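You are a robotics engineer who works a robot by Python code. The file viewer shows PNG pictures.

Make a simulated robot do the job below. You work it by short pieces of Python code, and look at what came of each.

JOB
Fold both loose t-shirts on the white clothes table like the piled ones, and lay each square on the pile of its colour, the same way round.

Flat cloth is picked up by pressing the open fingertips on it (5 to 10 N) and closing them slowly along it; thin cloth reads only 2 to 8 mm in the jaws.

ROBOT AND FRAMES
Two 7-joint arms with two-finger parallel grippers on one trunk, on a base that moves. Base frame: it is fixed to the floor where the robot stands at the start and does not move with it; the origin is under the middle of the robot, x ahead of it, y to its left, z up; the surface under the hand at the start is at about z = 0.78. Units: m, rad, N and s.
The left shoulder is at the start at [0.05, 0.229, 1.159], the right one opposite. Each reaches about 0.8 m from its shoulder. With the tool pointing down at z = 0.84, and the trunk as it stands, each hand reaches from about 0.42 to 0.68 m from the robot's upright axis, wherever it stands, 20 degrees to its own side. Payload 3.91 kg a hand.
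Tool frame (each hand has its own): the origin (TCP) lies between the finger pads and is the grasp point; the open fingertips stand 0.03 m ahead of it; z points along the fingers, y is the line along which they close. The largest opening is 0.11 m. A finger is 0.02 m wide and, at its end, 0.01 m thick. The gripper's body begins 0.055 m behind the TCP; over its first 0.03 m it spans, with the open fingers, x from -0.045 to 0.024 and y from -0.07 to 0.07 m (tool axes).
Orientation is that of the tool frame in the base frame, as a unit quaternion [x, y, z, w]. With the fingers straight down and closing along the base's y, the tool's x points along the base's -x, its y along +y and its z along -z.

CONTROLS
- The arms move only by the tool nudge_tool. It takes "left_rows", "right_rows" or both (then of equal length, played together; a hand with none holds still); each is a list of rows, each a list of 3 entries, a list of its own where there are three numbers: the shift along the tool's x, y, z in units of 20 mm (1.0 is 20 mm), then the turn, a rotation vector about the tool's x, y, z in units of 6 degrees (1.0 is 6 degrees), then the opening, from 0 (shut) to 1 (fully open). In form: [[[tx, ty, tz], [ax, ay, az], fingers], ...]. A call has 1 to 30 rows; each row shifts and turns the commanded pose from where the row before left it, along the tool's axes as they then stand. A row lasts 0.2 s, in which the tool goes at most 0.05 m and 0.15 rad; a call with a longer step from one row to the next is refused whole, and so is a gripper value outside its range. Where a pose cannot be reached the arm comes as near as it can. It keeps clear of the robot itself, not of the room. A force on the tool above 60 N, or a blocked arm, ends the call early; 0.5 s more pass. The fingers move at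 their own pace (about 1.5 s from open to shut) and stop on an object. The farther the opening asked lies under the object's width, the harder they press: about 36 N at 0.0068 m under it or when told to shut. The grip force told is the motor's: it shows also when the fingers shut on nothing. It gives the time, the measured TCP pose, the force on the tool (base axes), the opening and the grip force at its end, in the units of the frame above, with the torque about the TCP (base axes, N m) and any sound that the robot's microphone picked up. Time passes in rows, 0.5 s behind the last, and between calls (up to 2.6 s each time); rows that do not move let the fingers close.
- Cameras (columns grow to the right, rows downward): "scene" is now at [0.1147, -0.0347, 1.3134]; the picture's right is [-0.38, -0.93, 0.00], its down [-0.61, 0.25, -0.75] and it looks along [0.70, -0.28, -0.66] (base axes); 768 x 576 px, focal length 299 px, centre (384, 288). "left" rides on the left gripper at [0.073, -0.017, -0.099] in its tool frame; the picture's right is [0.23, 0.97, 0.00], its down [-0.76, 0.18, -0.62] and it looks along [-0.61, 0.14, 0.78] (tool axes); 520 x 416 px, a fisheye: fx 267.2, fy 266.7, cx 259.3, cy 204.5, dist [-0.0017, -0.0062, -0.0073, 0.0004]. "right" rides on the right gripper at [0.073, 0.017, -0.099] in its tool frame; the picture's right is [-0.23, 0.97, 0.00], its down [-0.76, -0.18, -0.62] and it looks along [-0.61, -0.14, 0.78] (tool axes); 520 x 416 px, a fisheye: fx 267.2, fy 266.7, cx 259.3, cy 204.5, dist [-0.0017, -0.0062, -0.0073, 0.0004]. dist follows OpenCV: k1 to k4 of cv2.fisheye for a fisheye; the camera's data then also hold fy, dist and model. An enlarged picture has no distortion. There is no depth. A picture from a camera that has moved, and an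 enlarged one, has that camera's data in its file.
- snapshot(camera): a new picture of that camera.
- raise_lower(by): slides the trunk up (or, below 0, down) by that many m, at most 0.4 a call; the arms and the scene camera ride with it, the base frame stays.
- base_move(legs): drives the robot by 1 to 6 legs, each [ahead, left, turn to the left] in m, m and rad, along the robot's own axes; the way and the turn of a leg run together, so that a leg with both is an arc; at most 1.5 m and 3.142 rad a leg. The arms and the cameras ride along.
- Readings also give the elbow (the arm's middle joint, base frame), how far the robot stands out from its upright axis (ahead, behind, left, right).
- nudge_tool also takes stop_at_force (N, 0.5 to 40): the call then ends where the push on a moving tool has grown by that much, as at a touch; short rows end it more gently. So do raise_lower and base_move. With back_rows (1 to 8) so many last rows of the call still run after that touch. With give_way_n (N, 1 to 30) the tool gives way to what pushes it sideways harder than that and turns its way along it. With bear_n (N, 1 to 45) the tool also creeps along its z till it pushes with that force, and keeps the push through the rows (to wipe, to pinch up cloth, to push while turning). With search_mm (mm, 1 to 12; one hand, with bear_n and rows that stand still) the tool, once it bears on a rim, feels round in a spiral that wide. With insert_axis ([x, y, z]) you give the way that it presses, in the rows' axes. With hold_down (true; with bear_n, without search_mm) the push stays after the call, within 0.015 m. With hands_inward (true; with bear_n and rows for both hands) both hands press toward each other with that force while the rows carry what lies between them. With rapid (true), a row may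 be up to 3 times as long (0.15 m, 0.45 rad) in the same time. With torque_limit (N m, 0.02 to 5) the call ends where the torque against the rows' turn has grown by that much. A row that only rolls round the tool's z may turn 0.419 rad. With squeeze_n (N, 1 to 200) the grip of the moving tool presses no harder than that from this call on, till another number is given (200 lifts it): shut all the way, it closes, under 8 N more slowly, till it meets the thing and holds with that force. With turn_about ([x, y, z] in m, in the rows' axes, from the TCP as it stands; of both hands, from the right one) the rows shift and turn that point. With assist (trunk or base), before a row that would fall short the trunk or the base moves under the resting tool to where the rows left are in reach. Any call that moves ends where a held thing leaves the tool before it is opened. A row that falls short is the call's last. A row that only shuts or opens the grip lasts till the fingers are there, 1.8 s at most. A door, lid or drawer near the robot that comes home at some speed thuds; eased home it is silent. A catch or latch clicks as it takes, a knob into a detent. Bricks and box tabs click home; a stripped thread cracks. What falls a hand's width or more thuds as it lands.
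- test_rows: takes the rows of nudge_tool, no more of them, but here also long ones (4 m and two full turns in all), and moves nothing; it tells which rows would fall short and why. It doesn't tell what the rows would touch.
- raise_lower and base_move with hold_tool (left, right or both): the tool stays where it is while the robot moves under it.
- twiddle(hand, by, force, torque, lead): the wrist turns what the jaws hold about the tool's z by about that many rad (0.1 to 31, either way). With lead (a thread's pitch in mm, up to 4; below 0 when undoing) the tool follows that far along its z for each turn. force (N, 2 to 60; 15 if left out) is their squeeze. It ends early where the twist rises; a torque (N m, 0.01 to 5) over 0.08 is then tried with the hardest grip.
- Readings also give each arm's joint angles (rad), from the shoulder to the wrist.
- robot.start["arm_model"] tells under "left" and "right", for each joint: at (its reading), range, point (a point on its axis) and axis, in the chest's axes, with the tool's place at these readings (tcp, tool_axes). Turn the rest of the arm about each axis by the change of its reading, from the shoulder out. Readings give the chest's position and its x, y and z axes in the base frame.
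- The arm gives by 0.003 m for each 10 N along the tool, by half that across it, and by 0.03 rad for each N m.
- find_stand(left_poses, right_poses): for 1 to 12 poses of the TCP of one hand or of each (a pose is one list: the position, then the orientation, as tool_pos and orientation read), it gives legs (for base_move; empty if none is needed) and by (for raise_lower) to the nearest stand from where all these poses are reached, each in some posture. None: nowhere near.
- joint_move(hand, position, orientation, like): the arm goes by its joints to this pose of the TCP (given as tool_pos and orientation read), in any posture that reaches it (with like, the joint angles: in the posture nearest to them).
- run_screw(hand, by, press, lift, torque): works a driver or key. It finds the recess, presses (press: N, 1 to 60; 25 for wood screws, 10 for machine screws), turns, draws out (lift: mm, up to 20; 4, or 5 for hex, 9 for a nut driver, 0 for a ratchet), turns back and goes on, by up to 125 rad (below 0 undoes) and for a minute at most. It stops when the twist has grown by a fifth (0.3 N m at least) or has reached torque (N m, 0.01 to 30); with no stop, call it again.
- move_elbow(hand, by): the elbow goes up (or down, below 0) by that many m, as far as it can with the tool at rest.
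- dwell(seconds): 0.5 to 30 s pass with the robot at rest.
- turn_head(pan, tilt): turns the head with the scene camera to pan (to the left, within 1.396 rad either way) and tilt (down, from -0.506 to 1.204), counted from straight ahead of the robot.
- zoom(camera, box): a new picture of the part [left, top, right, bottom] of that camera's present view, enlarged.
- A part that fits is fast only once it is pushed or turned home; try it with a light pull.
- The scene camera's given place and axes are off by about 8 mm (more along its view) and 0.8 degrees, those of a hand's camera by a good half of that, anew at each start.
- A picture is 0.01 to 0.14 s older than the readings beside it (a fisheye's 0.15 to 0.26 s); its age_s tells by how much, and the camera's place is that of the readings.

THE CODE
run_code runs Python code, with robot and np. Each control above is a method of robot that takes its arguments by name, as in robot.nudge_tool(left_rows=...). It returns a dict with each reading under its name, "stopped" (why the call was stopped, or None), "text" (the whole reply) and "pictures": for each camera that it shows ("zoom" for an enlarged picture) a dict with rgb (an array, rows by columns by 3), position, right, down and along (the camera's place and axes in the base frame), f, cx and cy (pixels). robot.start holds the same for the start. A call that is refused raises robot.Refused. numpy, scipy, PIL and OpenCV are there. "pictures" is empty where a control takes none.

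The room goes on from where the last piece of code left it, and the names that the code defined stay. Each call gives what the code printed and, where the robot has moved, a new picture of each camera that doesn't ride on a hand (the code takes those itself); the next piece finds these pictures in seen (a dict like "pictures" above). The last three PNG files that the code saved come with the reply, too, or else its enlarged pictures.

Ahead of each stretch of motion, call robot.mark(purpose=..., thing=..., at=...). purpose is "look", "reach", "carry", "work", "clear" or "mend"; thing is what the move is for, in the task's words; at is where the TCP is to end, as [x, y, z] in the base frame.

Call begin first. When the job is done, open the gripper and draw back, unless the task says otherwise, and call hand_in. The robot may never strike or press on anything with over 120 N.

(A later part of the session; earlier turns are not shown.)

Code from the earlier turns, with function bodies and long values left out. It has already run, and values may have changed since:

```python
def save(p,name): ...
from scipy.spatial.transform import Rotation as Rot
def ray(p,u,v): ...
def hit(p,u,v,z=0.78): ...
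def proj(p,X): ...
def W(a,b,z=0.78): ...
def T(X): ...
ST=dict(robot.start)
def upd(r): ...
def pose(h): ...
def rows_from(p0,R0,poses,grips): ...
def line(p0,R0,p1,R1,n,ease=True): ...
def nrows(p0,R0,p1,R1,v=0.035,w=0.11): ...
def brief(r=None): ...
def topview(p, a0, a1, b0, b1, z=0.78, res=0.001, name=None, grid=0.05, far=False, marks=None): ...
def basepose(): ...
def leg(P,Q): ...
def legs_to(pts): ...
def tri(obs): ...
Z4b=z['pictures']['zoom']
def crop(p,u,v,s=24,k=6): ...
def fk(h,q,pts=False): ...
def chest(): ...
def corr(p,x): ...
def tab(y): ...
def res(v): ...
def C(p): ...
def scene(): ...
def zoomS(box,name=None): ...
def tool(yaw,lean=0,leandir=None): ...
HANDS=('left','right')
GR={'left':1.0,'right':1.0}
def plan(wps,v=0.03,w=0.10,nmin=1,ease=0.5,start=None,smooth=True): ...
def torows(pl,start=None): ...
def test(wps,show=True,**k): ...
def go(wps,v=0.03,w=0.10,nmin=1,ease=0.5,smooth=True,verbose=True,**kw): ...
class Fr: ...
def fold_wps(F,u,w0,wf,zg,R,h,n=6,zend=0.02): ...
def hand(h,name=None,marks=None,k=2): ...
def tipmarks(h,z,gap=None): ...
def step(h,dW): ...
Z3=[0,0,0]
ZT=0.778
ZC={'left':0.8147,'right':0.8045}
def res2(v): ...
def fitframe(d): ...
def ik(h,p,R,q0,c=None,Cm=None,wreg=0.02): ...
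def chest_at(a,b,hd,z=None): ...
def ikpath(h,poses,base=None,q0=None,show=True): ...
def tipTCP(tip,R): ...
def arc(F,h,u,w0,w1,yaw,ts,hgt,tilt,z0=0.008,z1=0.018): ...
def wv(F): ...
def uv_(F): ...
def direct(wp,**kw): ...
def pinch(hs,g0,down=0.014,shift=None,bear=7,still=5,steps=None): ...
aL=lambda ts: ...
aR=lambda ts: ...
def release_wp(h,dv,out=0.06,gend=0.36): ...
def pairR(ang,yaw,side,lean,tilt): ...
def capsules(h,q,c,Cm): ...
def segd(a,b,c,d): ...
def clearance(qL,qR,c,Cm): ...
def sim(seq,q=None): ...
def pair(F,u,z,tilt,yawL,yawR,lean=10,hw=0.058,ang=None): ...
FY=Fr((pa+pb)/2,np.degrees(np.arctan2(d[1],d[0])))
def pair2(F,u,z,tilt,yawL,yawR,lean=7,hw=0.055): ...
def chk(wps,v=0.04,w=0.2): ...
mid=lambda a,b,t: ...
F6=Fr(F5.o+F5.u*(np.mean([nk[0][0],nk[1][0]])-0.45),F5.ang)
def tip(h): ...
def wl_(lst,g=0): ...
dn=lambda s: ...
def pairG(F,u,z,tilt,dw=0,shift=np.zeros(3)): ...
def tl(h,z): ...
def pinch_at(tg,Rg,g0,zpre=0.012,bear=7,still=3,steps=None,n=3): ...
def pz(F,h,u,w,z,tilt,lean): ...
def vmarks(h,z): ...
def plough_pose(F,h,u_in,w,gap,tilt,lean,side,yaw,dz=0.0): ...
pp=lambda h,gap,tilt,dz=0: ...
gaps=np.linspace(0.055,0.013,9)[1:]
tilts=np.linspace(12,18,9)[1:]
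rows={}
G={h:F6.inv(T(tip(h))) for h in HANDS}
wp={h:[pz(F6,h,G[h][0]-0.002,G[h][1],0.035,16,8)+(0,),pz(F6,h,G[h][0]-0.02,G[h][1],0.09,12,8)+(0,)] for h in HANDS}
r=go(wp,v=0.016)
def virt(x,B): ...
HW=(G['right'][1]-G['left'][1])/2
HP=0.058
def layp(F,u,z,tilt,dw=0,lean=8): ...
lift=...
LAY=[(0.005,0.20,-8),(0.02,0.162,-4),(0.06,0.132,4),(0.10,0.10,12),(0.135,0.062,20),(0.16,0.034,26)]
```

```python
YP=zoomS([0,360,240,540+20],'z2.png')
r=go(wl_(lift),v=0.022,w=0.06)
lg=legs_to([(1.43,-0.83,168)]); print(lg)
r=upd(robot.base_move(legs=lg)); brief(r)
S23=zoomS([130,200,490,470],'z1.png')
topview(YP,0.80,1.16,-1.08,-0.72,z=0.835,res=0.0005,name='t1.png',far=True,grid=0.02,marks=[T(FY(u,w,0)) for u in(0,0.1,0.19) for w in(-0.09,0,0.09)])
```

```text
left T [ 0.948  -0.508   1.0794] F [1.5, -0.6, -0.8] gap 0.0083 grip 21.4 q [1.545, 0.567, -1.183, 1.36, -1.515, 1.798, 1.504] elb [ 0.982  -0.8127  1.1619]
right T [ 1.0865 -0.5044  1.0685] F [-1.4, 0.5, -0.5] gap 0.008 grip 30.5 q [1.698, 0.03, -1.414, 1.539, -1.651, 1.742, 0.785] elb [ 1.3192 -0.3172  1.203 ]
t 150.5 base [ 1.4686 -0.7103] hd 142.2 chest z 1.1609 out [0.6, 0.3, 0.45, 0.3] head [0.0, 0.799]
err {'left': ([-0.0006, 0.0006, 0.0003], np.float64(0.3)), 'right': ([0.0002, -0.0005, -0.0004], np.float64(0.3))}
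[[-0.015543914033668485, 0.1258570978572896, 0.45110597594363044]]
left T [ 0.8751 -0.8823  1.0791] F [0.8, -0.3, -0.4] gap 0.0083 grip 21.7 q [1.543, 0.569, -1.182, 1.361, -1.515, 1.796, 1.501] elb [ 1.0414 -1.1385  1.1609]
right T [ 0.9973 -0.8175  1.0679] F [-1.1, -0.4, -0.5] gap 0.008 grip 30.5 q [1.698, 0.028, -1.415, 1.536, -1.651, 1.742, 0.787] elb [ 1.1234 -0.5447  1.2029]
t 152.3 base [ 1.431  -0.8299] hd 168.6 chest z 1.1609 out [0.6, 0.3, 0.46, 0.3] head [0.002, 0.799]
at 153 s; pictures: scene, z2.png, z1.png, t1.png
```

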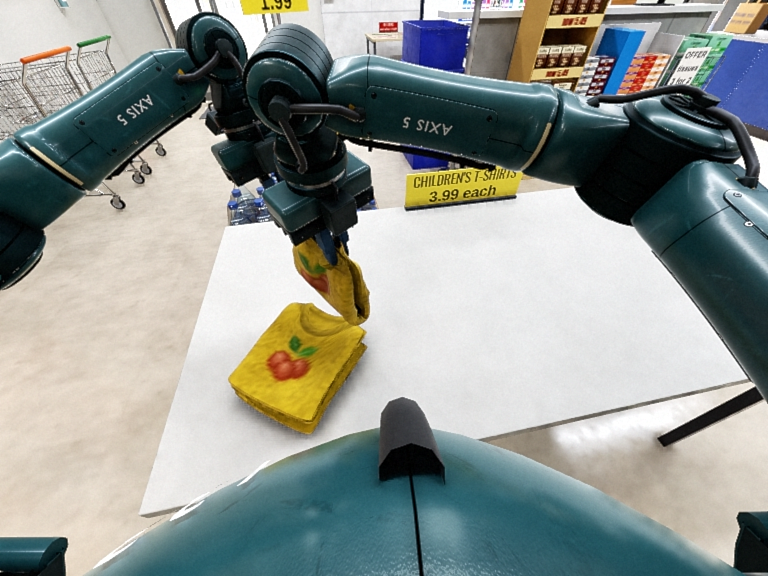

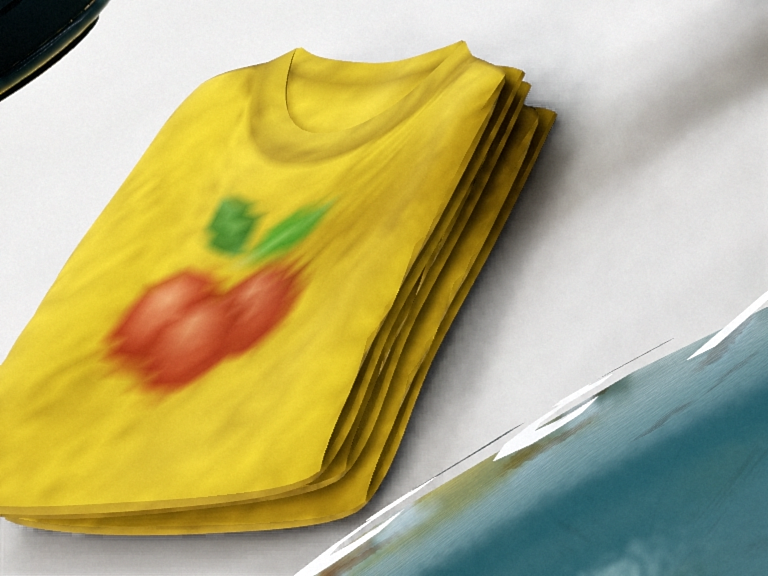

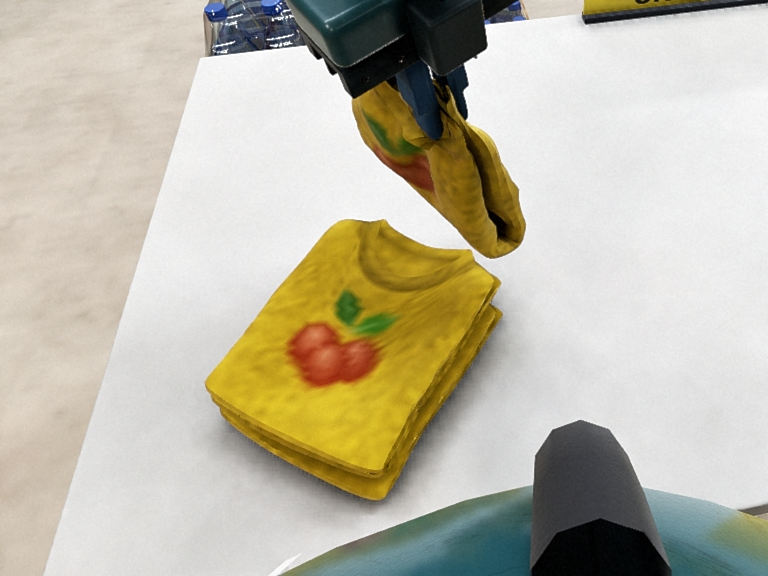

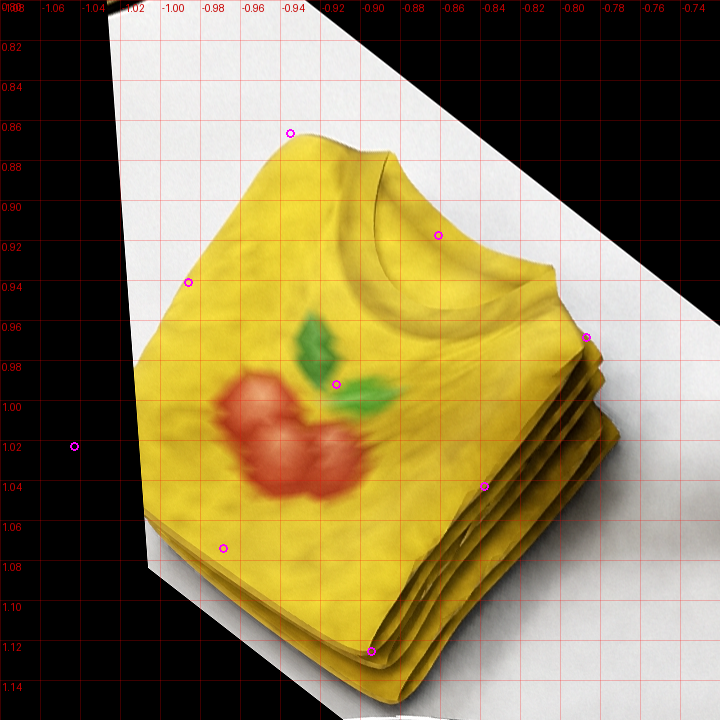

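```python
r=go(wl_([layp(FY,0.03,HP+0.205,-8),layp(FY,0.005,HP+0.185,-8),layp(FY,0.018,HP+0.160,-4),layp(FY,0.045,HP+0.14,1)]),v=0.018,w=0.06)
S24=zoomS([160,260,440,470],'z1.png'); Lp=hand('left','l.png'); Rp=hand('right','r.png')
```

```text
left T [ 0.9986 -0.9988  1.0125] F [0.8, 0.8, -0.4] gap 0.008 grip 20.8 q [1.335, 1.079, -1.154, 2.021, -1.452, 1.751, 2.112] elb [ 1.127  -1.2718  1.1309]
right T [ 1.0752 -0.8848  1.002 ] F [-0.8, -0.3, -0.3] gap 0.0077 grip 30.3 q [1.543, -0.037, -1.456, 1.702, -1.644, 1.564, 0.567] elb [ 1.118  -0.5647  1.1551]
t 158.5 base [ 1.431  -0.8305] hd 168.6 chest z 1.1611 out [0.46, 0.3, 0.56, 0.3] head [0.0, 0.799]
err {'left': ([0.0006, 0.0007, 0.0001], np.float64(0.3)), 'right': ([-0.0009, 0.0011, -0.0002], np.float64(0.2))}
at 159 s; pictures: scene, z1.png, l.png, r.png
```

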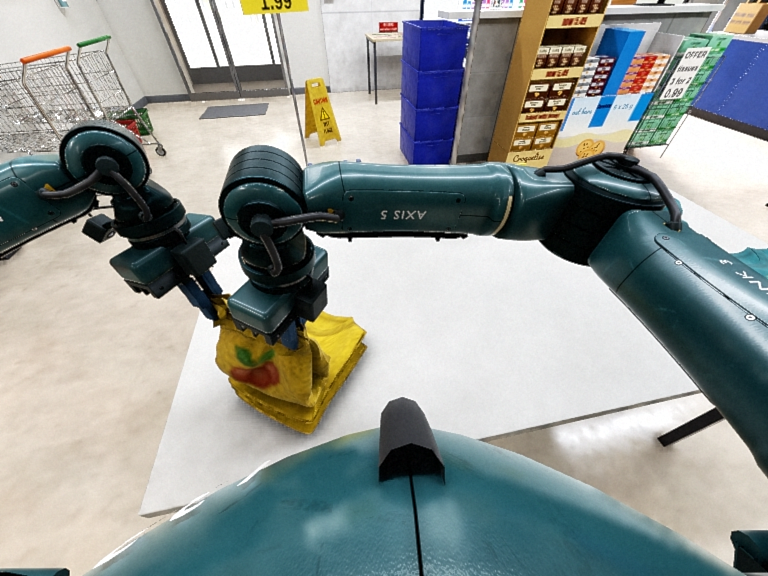

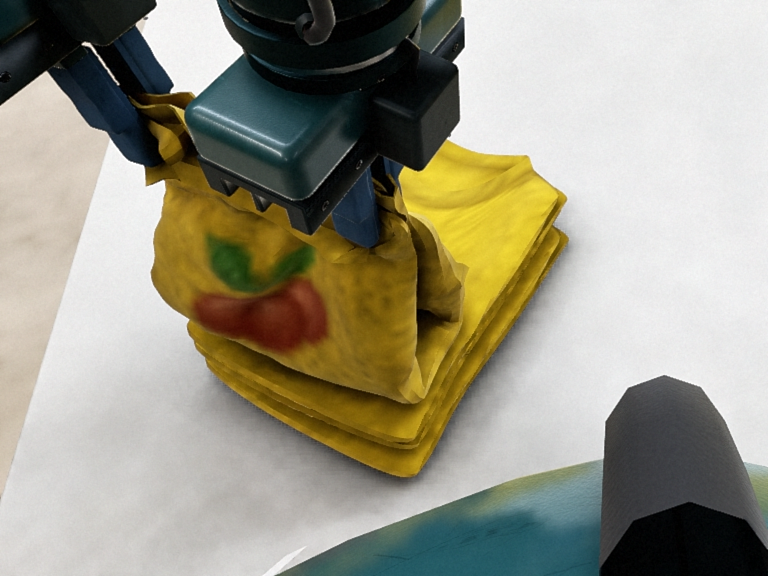

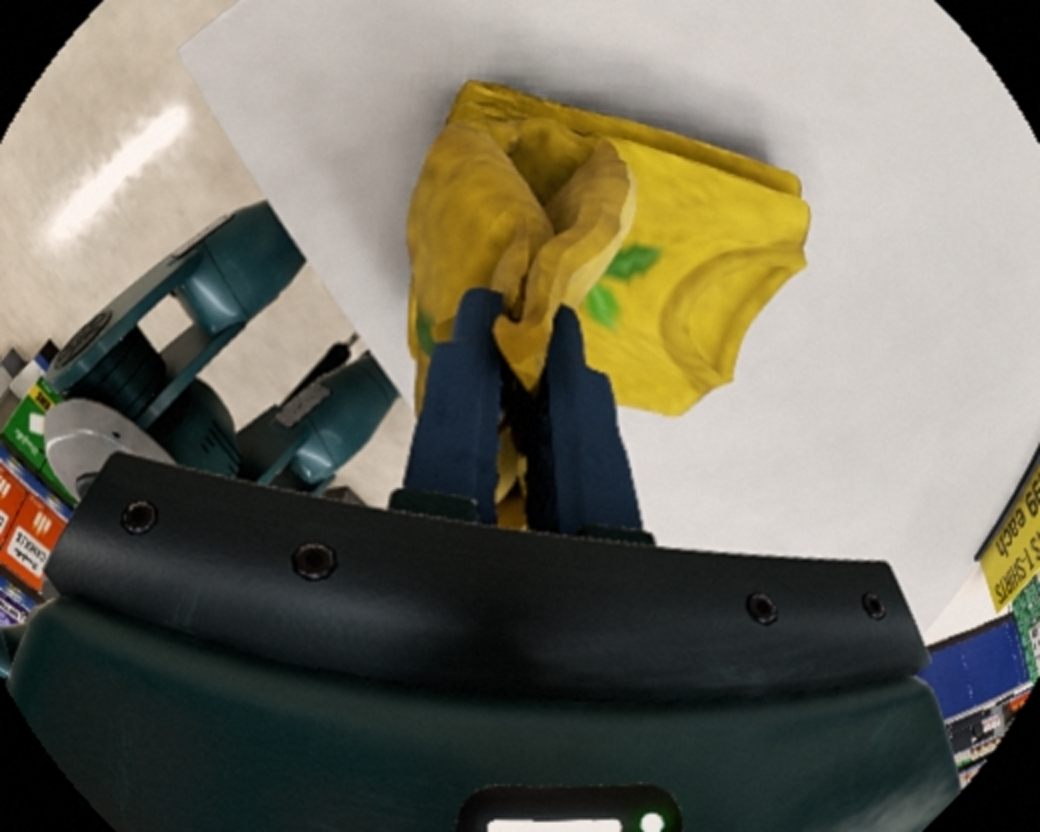

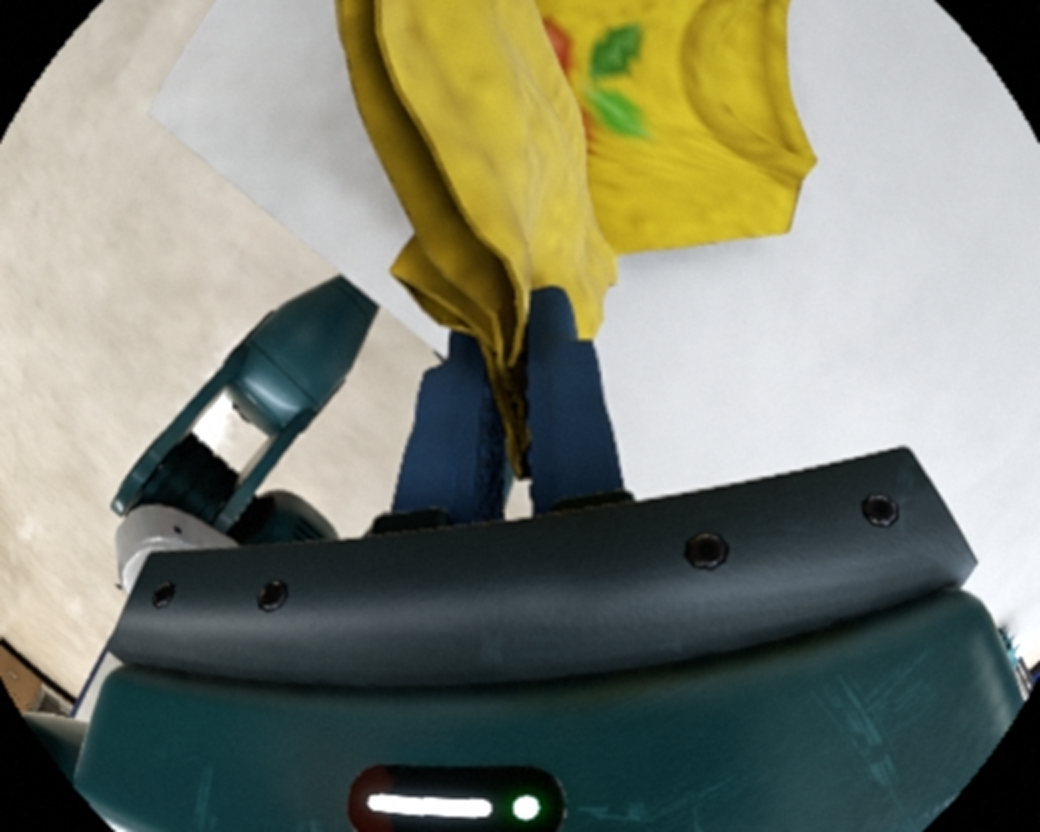

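```python
print(FY.inv(T(hit(S24,412,402,0.842))),FY.inv(T(hit(S24,412,443,0.832))),FY.inv(T(hit(S24,190,318,0.835))))
r=go(wl_([layp(FY,0.075,HP+0.127,7),layp(FY,0.112,HP+0.098,14),layp(FY,0.143,HP+0.064,21),layp(FY,0.163,HP+0.038,26)]),v=0.015,w=0.06)
S25=zoomS([160,260,440,470],'z1.png'); Lp=hand('left','l.png'); Rp=hand('right','r.png')
```

```text
[ 0.0153 -0.0805] [-0.0023 -0.0896] [0.0082 0.0841]
left T [ 0.8896 -0.9244  0.9077] F [0.0, 0.7, 0.2] gap 0.0077 grip 19.1 q [1.431, 0.422, -1.593, 0.993, -1.41, 1.85, 1.796] elb [ 1.0331 -1.0936  1.1189]
right T [ 0.9689 -0.8123  0.8978] F [-0.4, -0.4, -0.1] gap 0.0077 grip 30.2 q [1.274, 0.063, -1.396, 1.108, -1.436, 1.496, -0.133] elb [ 1.1345 -0.5371  1.0729]
t 162.8 base [ 1.431  -0.8305] hd 168.6 chest z 1.1602 out [0.66, 0.3, 0.4, 0.3] head [0.0, 0.799]
err {'left': ([-0.0008, 0.0011, 0.0003], np.float64(0.2)), 'right': ([0.0004, -0.0003, 0.0006], np.float64(0.2))}
at 165 s; pictures: scene, z1.png, l.png, r.png
```

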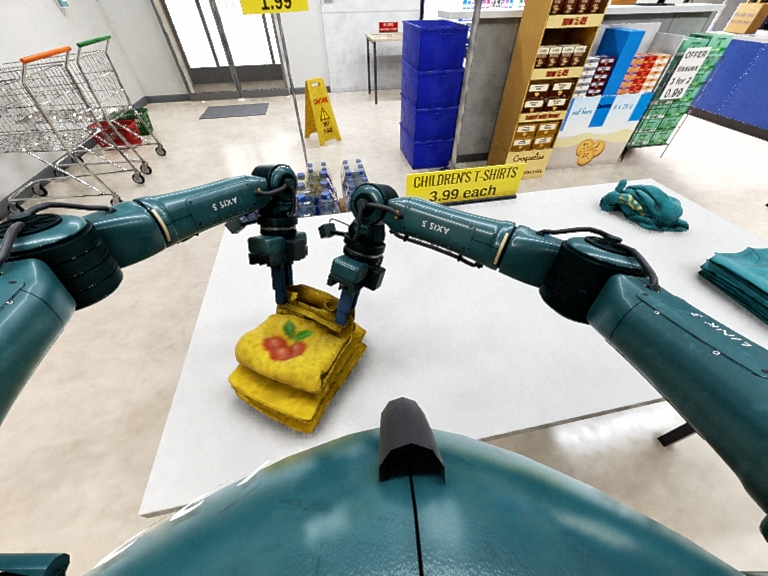

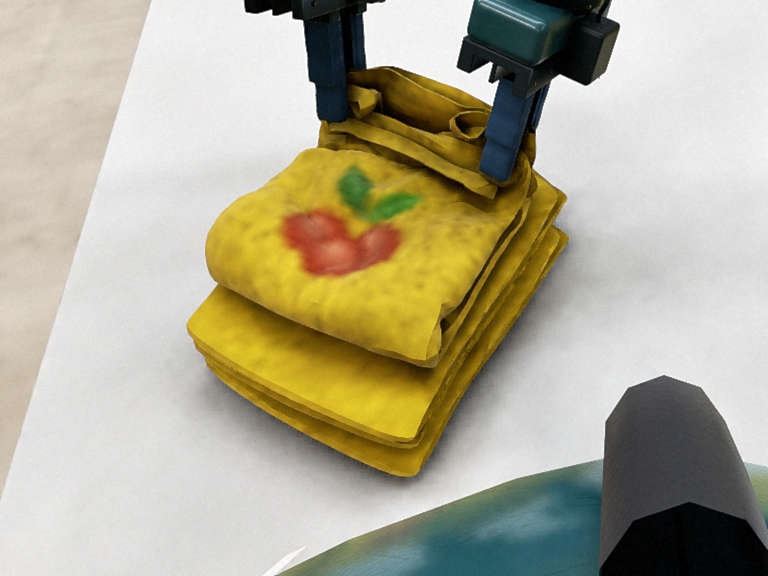

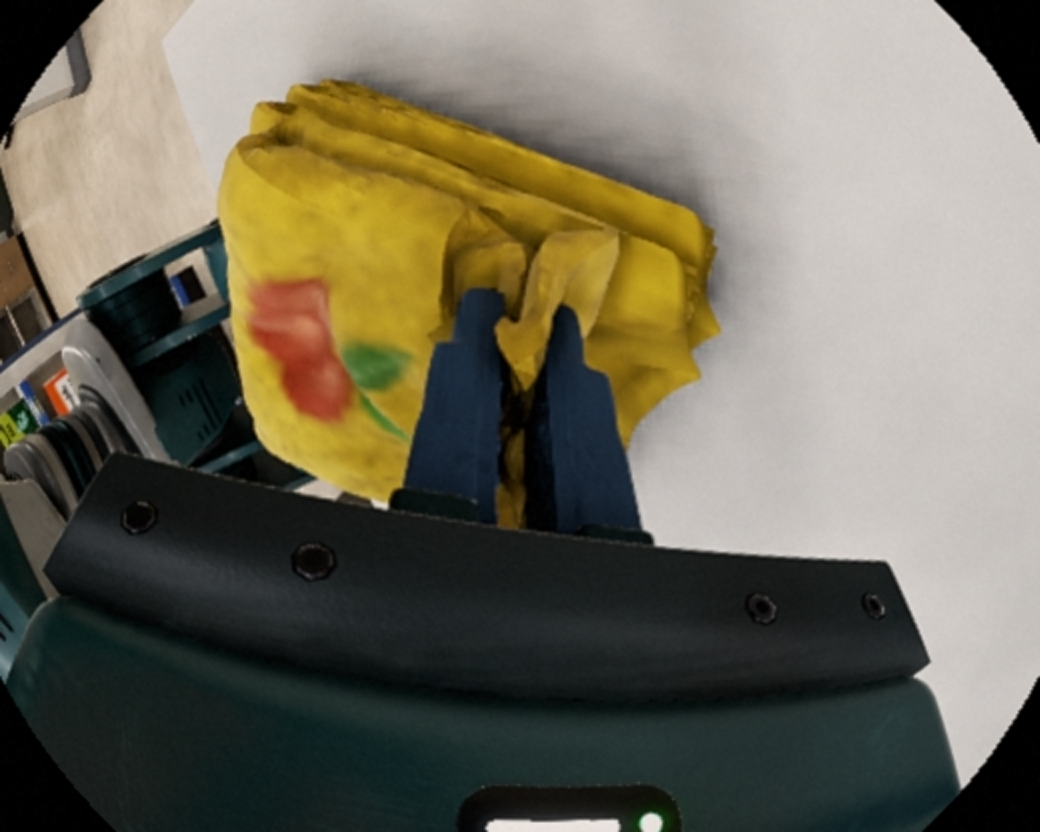

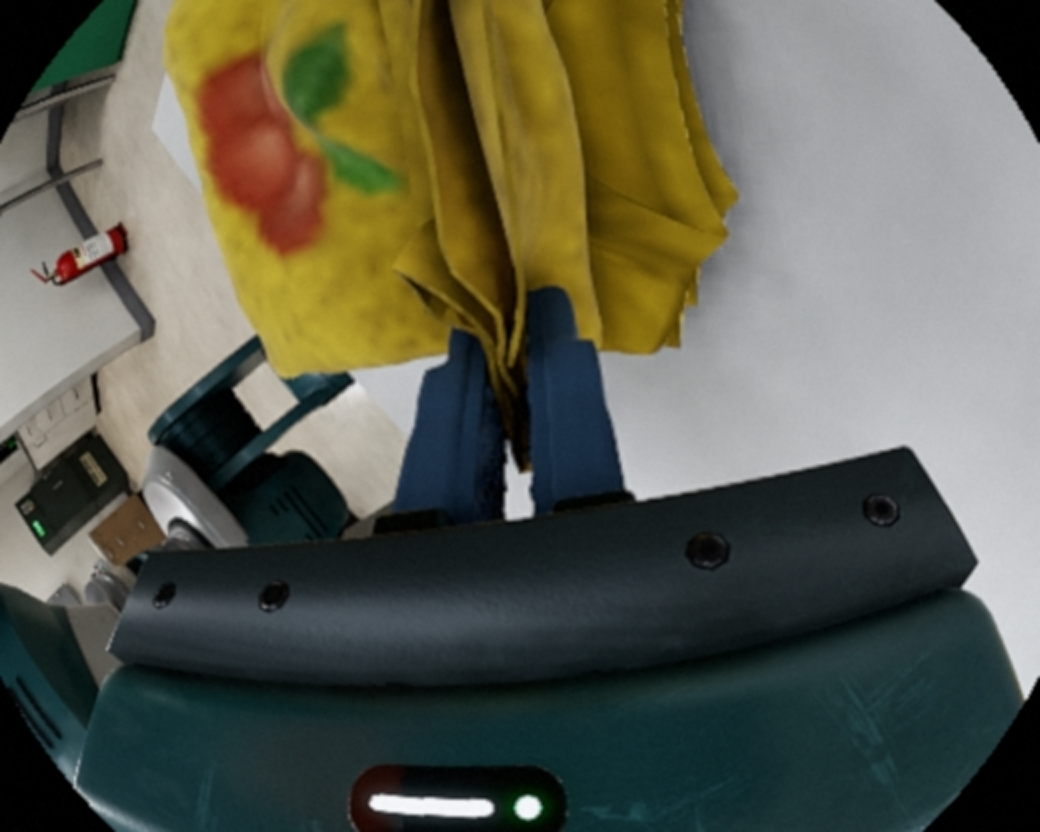

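```python
print(FY.inv(T(hit(S25,430,367,0.842))),FY.inv(T(hit(S25,212,280,0.85))))
robot.mark(purpose='mend',thing='folded yellow t-shirt: lies 35 mm too far forward on the pile',at=FY(0.163,0,0.90).tolist())
wp=wl_([layp(FY,0.135,HP+0.10,18),layp(FY,0.075,HP+0.17,6),layp(FY,0.01,HP+0.20,-3),layp(FY,-0.03,HP+0.182,-5)])
t=test(wp,v=0.03,w=0.12)
if 'every row' in t:
    r=go(wp,v=0.02,w=0.06)
    S26=zoomS([160,260,440,470],'z1.png')
    Lp=hand('left','l.png',[FY(u,0.09,0.842) for u in(-0.04,-0.02,0,0.02,0.04)]); Rp=hand('right','r.png')
```

```text
[ 0.0372 -0.0791] [0.0301 0.0787]
10 rows: every row is in reach
left T [ 1.0622 -1.0433  1.0553] F [0.7, 0.9, -0.6] gap 0.0077 grip 18.5 q [1.613, 1.395, -1.293, 2.285, -1.272, 1.67, 2.094] elb [ 1.2057 -1.3258  1.1691]
right T [ 1.1399 -0.9293  1.0447] F [-0.9, -0.3, -0.4] gap 0.0077 grip 29.7 q [1.682, -0.216, -1.415, 1.763, -1.592, 1.639, 0.808] elb [ 1.1195 -0.6207  1.1969]
t 168.8 base [ 1.431  -0.8305] hd 168.6 chest z 1.1609 out [0.41, 0.3, 0.6, 0.3] head [0.0, 0.799]
err {'left': ([-0.0001, 0.0004, 0.001], np.float64(0.5)), 'right': ([-0.0005, 0.0009, 0.0006], np.float64(0.7))}
at 170 s; pictures: scene, z1.png, l.png, r.png
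```

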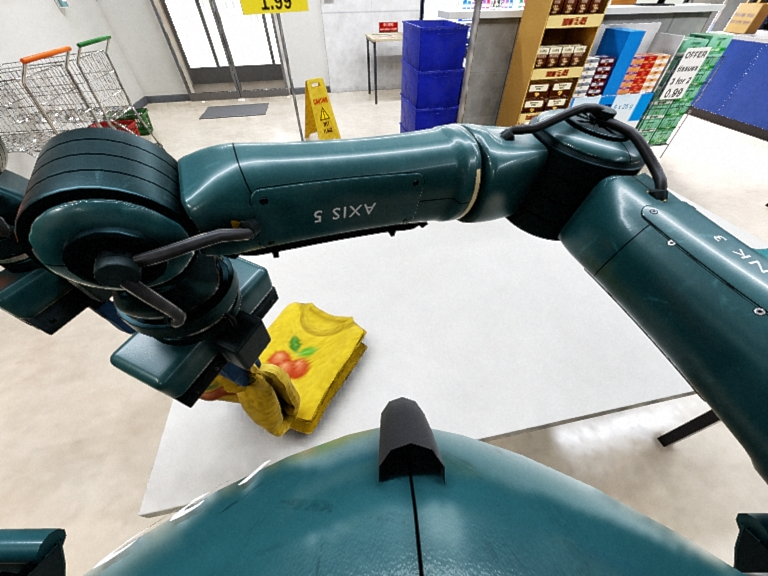

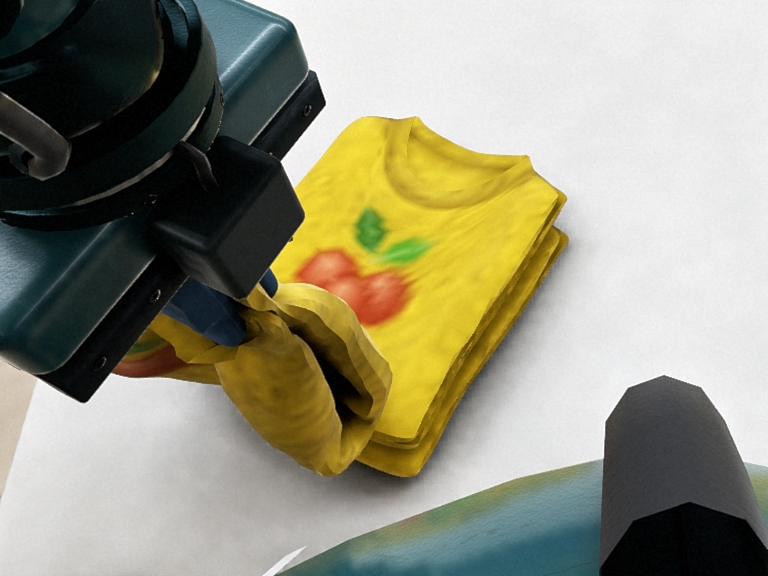

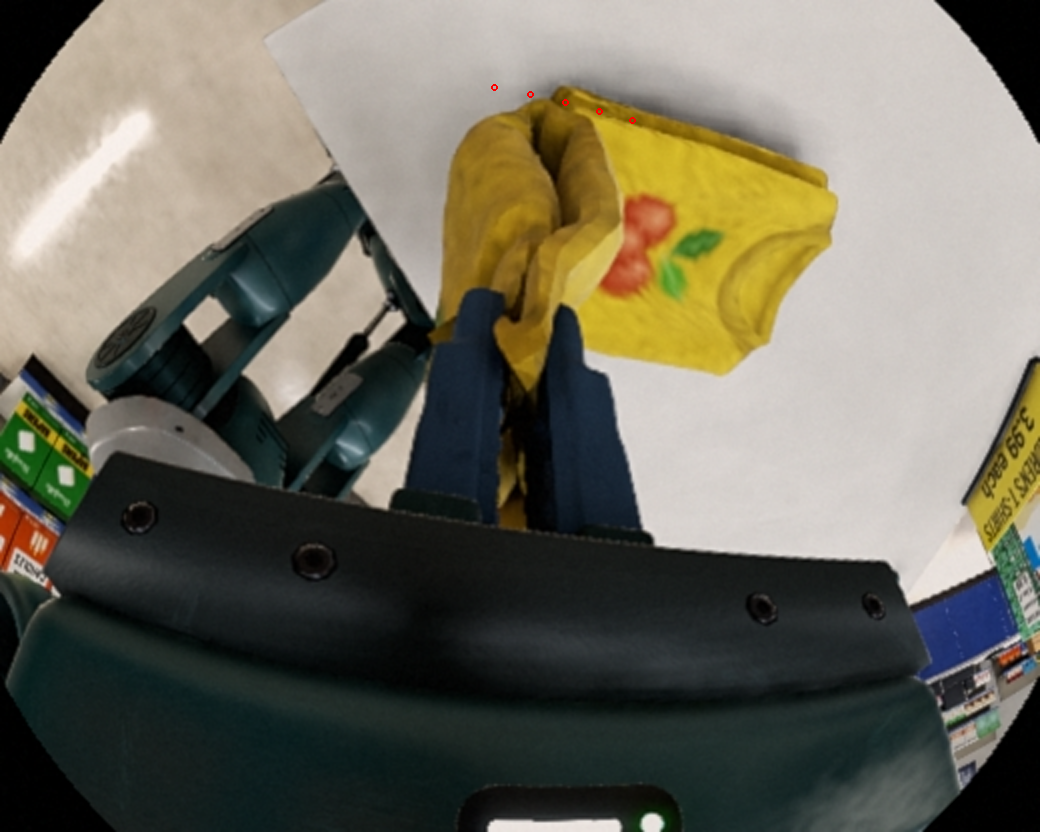

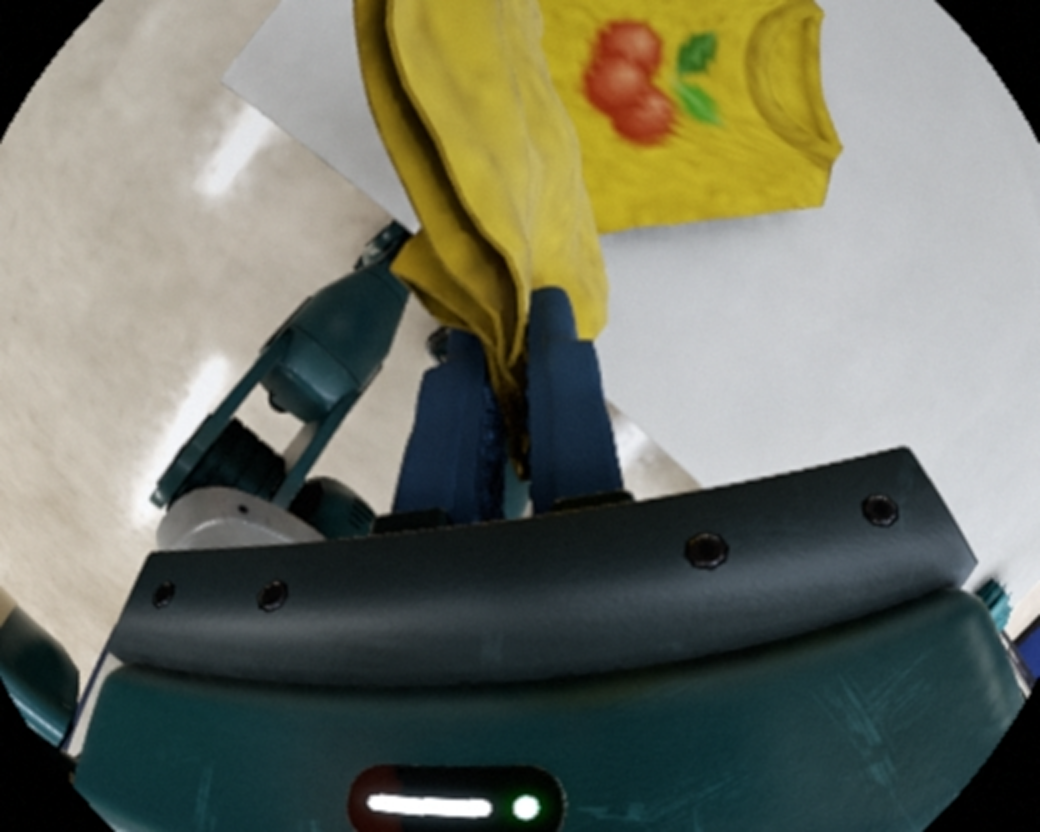

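```python
robot.mark(purpose='carry',thing='folded yellow t-shirt onto the yellow pile',at=FY(0.18,0,0.90).tolist())
r=go(wl_([layp(FY,-0.024,HP+0.163,-3),layp(FY,0.0,HP+0.140,1),layp(FY,0.045,HP+0.115,8),layp(FY,0.095,HP+0.087,16),layp(FY,0.135,HP+0.058,23),layp(FY,0.160,HP+0.038,28)]),v=0.016,w=0.06)
S27=zoomS([160,260,440,470],'z1.png')
Lp=hand('left','l.png',[FY(u,0.09,0.842) for u in(-0.04,-0.02,0,0.02,0.04)]); Rp=hand('right','r.png')
```

```text
left T [ 0.8923 -0.9258  0.9071] F [-0.3, 0.4, 0.5] gap 0.0074 grip 18.0 q [1.419, 0.408, -1.587, 0.97, -1.417, 1.878, 1.789] elb [ 1.0329 -1.0902  1.117 ]
right T [ 0.9696 -0.8135  0.898 ] F [-0.3, -0.2, 0.0] gap 0.0077 grip 30.0 q [1.283, 0.058, -1.417, 1.084, -1.391, 1.489, -0.152] elb [ 1.1335 -0.5376  1.076 ]
t 174.0 base [ 1.431  -0.8305] hd 168.6 chest z 1.1616 out [0.66, 0.3, 0.4, 0.3] head [0.0, 0.799]
err {'left': ([0.0001, 0.0008, 0.0002], np.float64(0.3)), 'right': ([-0.0007, -0.0003, 0.0013], np.float64(0.5))}
at 176 s; pictures: scene, z1.png, l.png, r.png
```

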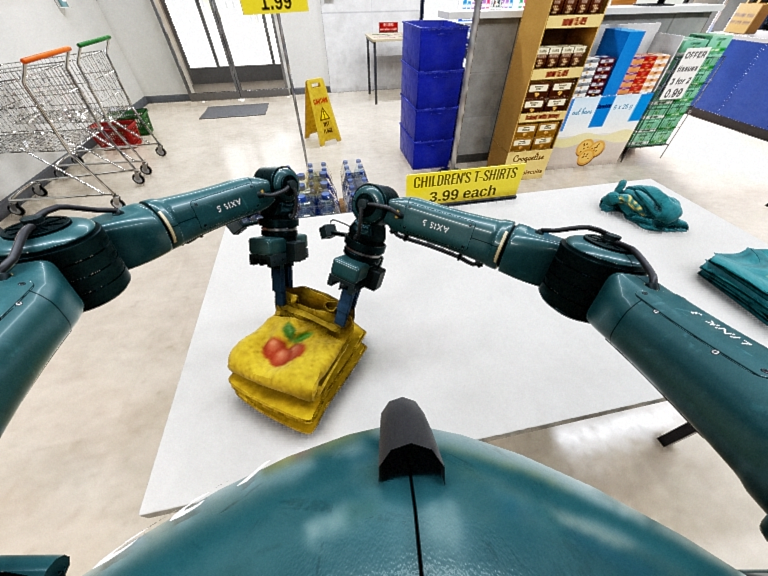

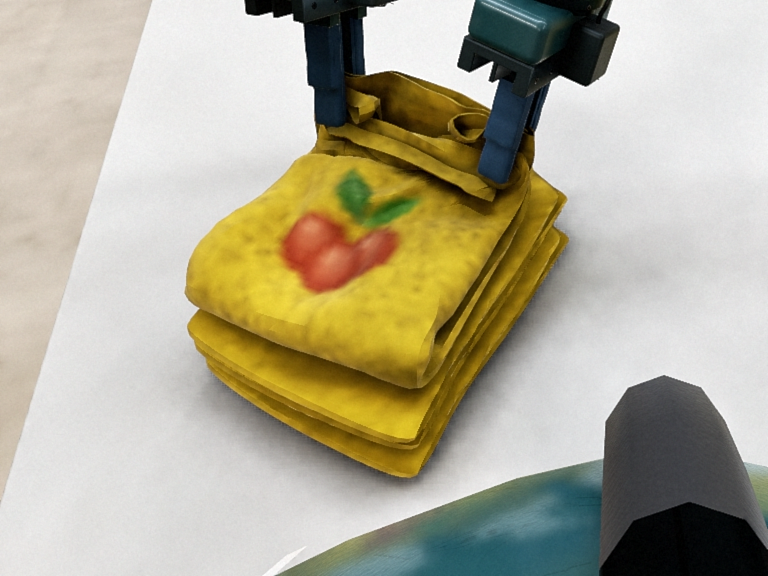

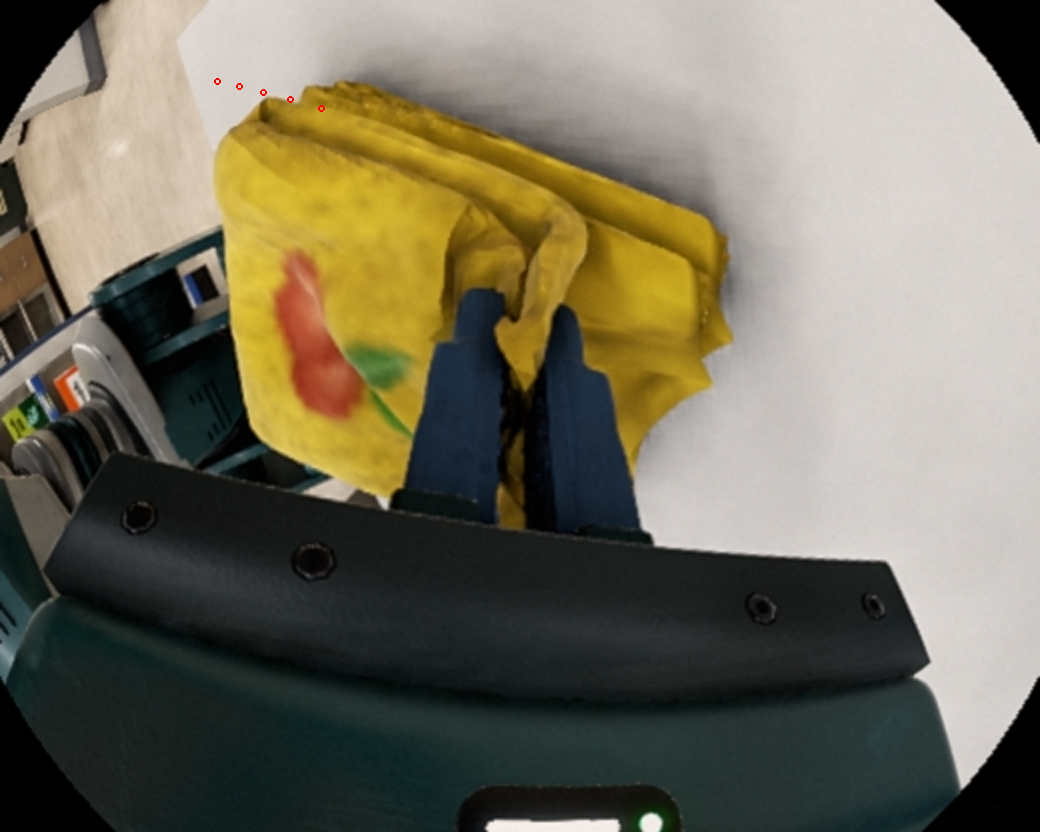

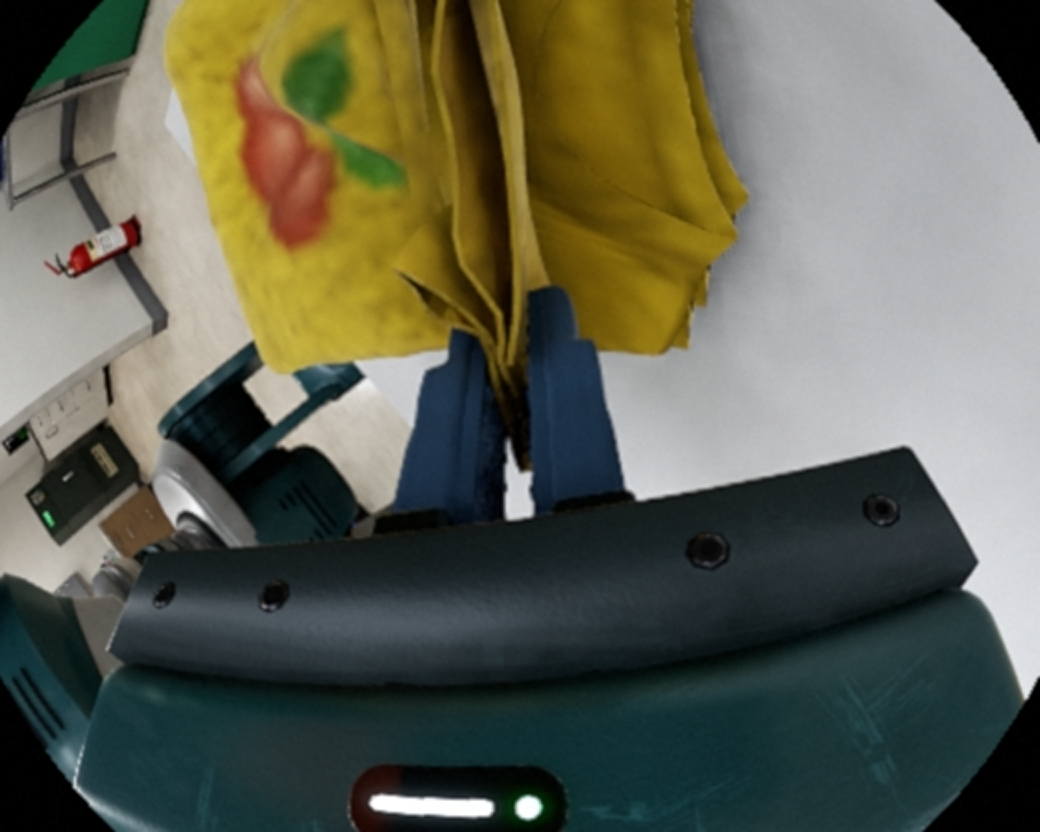

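```python
def fy(X): t=T(X); return np.r_[FY.inv(t),t[2]-ZT]
print(FY.inv(T(hit(S27,422,388,0.842))),FY.inv(T(hit(S27,192,305,0.845))))
for n,o in dict(leafL=[(S27,353,190),(Lp,188,183),(Rp,159,37)],leafRtip=[(S27,416,198),(Lp,206,219),(Rp,203,92)],cornerL=[(S27,188,280),(Lp,109,84)],cornerR=[(S27,425,360),(Lp,128,219),(Rp,137,184)],neckR=[(S27,492,201),(Rp,200,136)]).items():
    X,e=tri(o); print(n,fy(X),e)
X,e=tri([(S26,371,229),(YP,232,225),(C(Z4b),360,197)]); print('pile leaf',fy(X),e)
X,e=tri([(S26,528,156),(YP,464,42),(C(Z4b),671,135)]); print('pile neckR',fy(X),e)
X,e=tri([(S26,416,117),(YP,300,48),(C(Z4b),550,59)]); print('pile neckL',fy(X),e)
Lz=robot.zoom(camera='left',box=[100,30,380,254])['pictures']['zoom']; save(Lz,'z1.png')
```

```text
[ 0.0248 -0.0811] [0.0131 0.0826]
leafL [0.1134 0.0216 0.0999] [array([-0.4, -3.7]), array([ 4.1, -4. ]), array([-3.6,  6.6])]
leafRtip [ 0.1275 -0.0179  0.0917] [array([ 0.9, -1.8]), array([ 3.2, -2.4]), array([-4.6,  3.8])]
cornerL [0.0165 0.0697 0.1012] [array([ 3.1, -0. ]), array([-1.3, -1.4])]
cornerR [ 0.0285 -0.0841  0.1019] [array([-6.8, -4.3]), array([ 3.2, -4.6]), array([-0.3,  9. ])]
neckR [ 0.1347 -0.0543  0.0983] [array([-23.8,  -1.4]), array([17.6, 19.4])]
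pile leaf [0.107  0.0133 0.0607] [array([-0.7,  1.2]), array([ 1.7, -0.6]), array([ 0., -2.])]
pile neckR [ 0.2112 -0.0548  0.0542] [array([-0.3,  0.7]), array([ 0.6, -1. ]), array([-0.4, -0.1])]
pile neckL [0.2134 0.0459 0.0528] [array([-0. ,  0.4]), array([0.1, 0.3]), array([ 0.3, -0.9])]
at 179 s; pictures: z1.png
```

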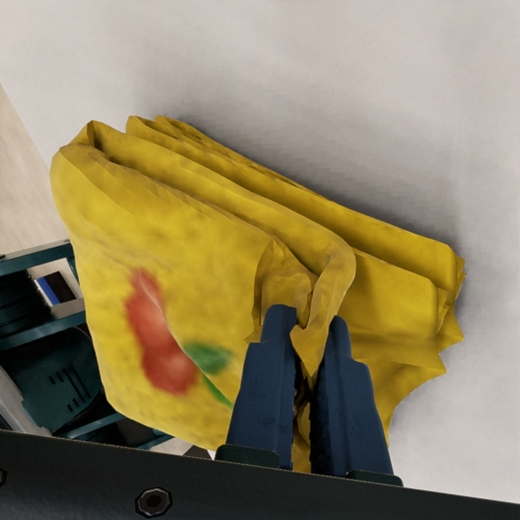

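```python
robot.mark(purpose='clear',thing='folded yellow t-shirt',at=FY(0.25,0,0.93).tolist())
def sweep(F,seq,dw=0):
    wp={h:[] for h in HANDS}
    for uo,zo,gap,tilt in seq:
        t=np.radians(tilt); P=layp(F,uo+gap/2*np.cos(t),zo-gap/2*np.sin(t),tilt,dw)
        for h in HANDS: wp[h].append(P[h]+((gap/0.11) if gap>0.009 else 0,))
    return wp
seq=[(0.160,0.098,0.008,28),(0.161,0.098,0.018,27),(0.164,0.098,0.028,25),(0.171,0.097,0.032,23),(0.180,0.095,0.032,21),(0.190,0.092,0.032,19),(0.200,0.088,0.032,17),(0.211,0.085,0.032,15),(0.222,0.083,0.032,13),(0.233,0.085,0.032,11),(0.243,0.096,0.032,8),(0.248,0.115,0.032,4),(0.248,0.135,0.032,0)]
wp=sweep(FY,seq)
t=robot.test_rows(**{h+'_rows':rows_from(*pose(h),[(x[0],x[1]) for x in wp[h]],[x[2] for x in wp[h]]) for h in wp})['text']; print(t)
if 'every row' in t:
    r=direct(wp)
    S28=zoomS([160,260,440,470],'z1.png'); Lp=hand('left','l.png'); Rp=hand('right','r.png')
```

```text
every row is in reach
left T [ 0.8179 -0.8752  0.95  ] F [-0.4, 0.4, -0.4] gap 0.0323 grip 0.0 q [1.494, 0.422, -1.497, 1.004, -1.515, 1.545, 1.74] elb [ 1.0306 -1.0933  1.1413]
right T [ 0.8957 -0.7615  0.9391] F [0.0, 0.1, -0.2] gap 0.0317 grip 0.1 q [1.475, 0.082, -1.529, 1.124, -1.651, 1.424, -0.122] elb [ 1.125 -0.529  1.133]
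t 182.5 base [ 1.431  -0.8305] hd 168.6 chest z 1.1616 out [0.66, 0.3, 0.4, 0.3] head [0.0, 0.799]
at 182 s; pictures: scene, z1.png, l.png, r.png
```

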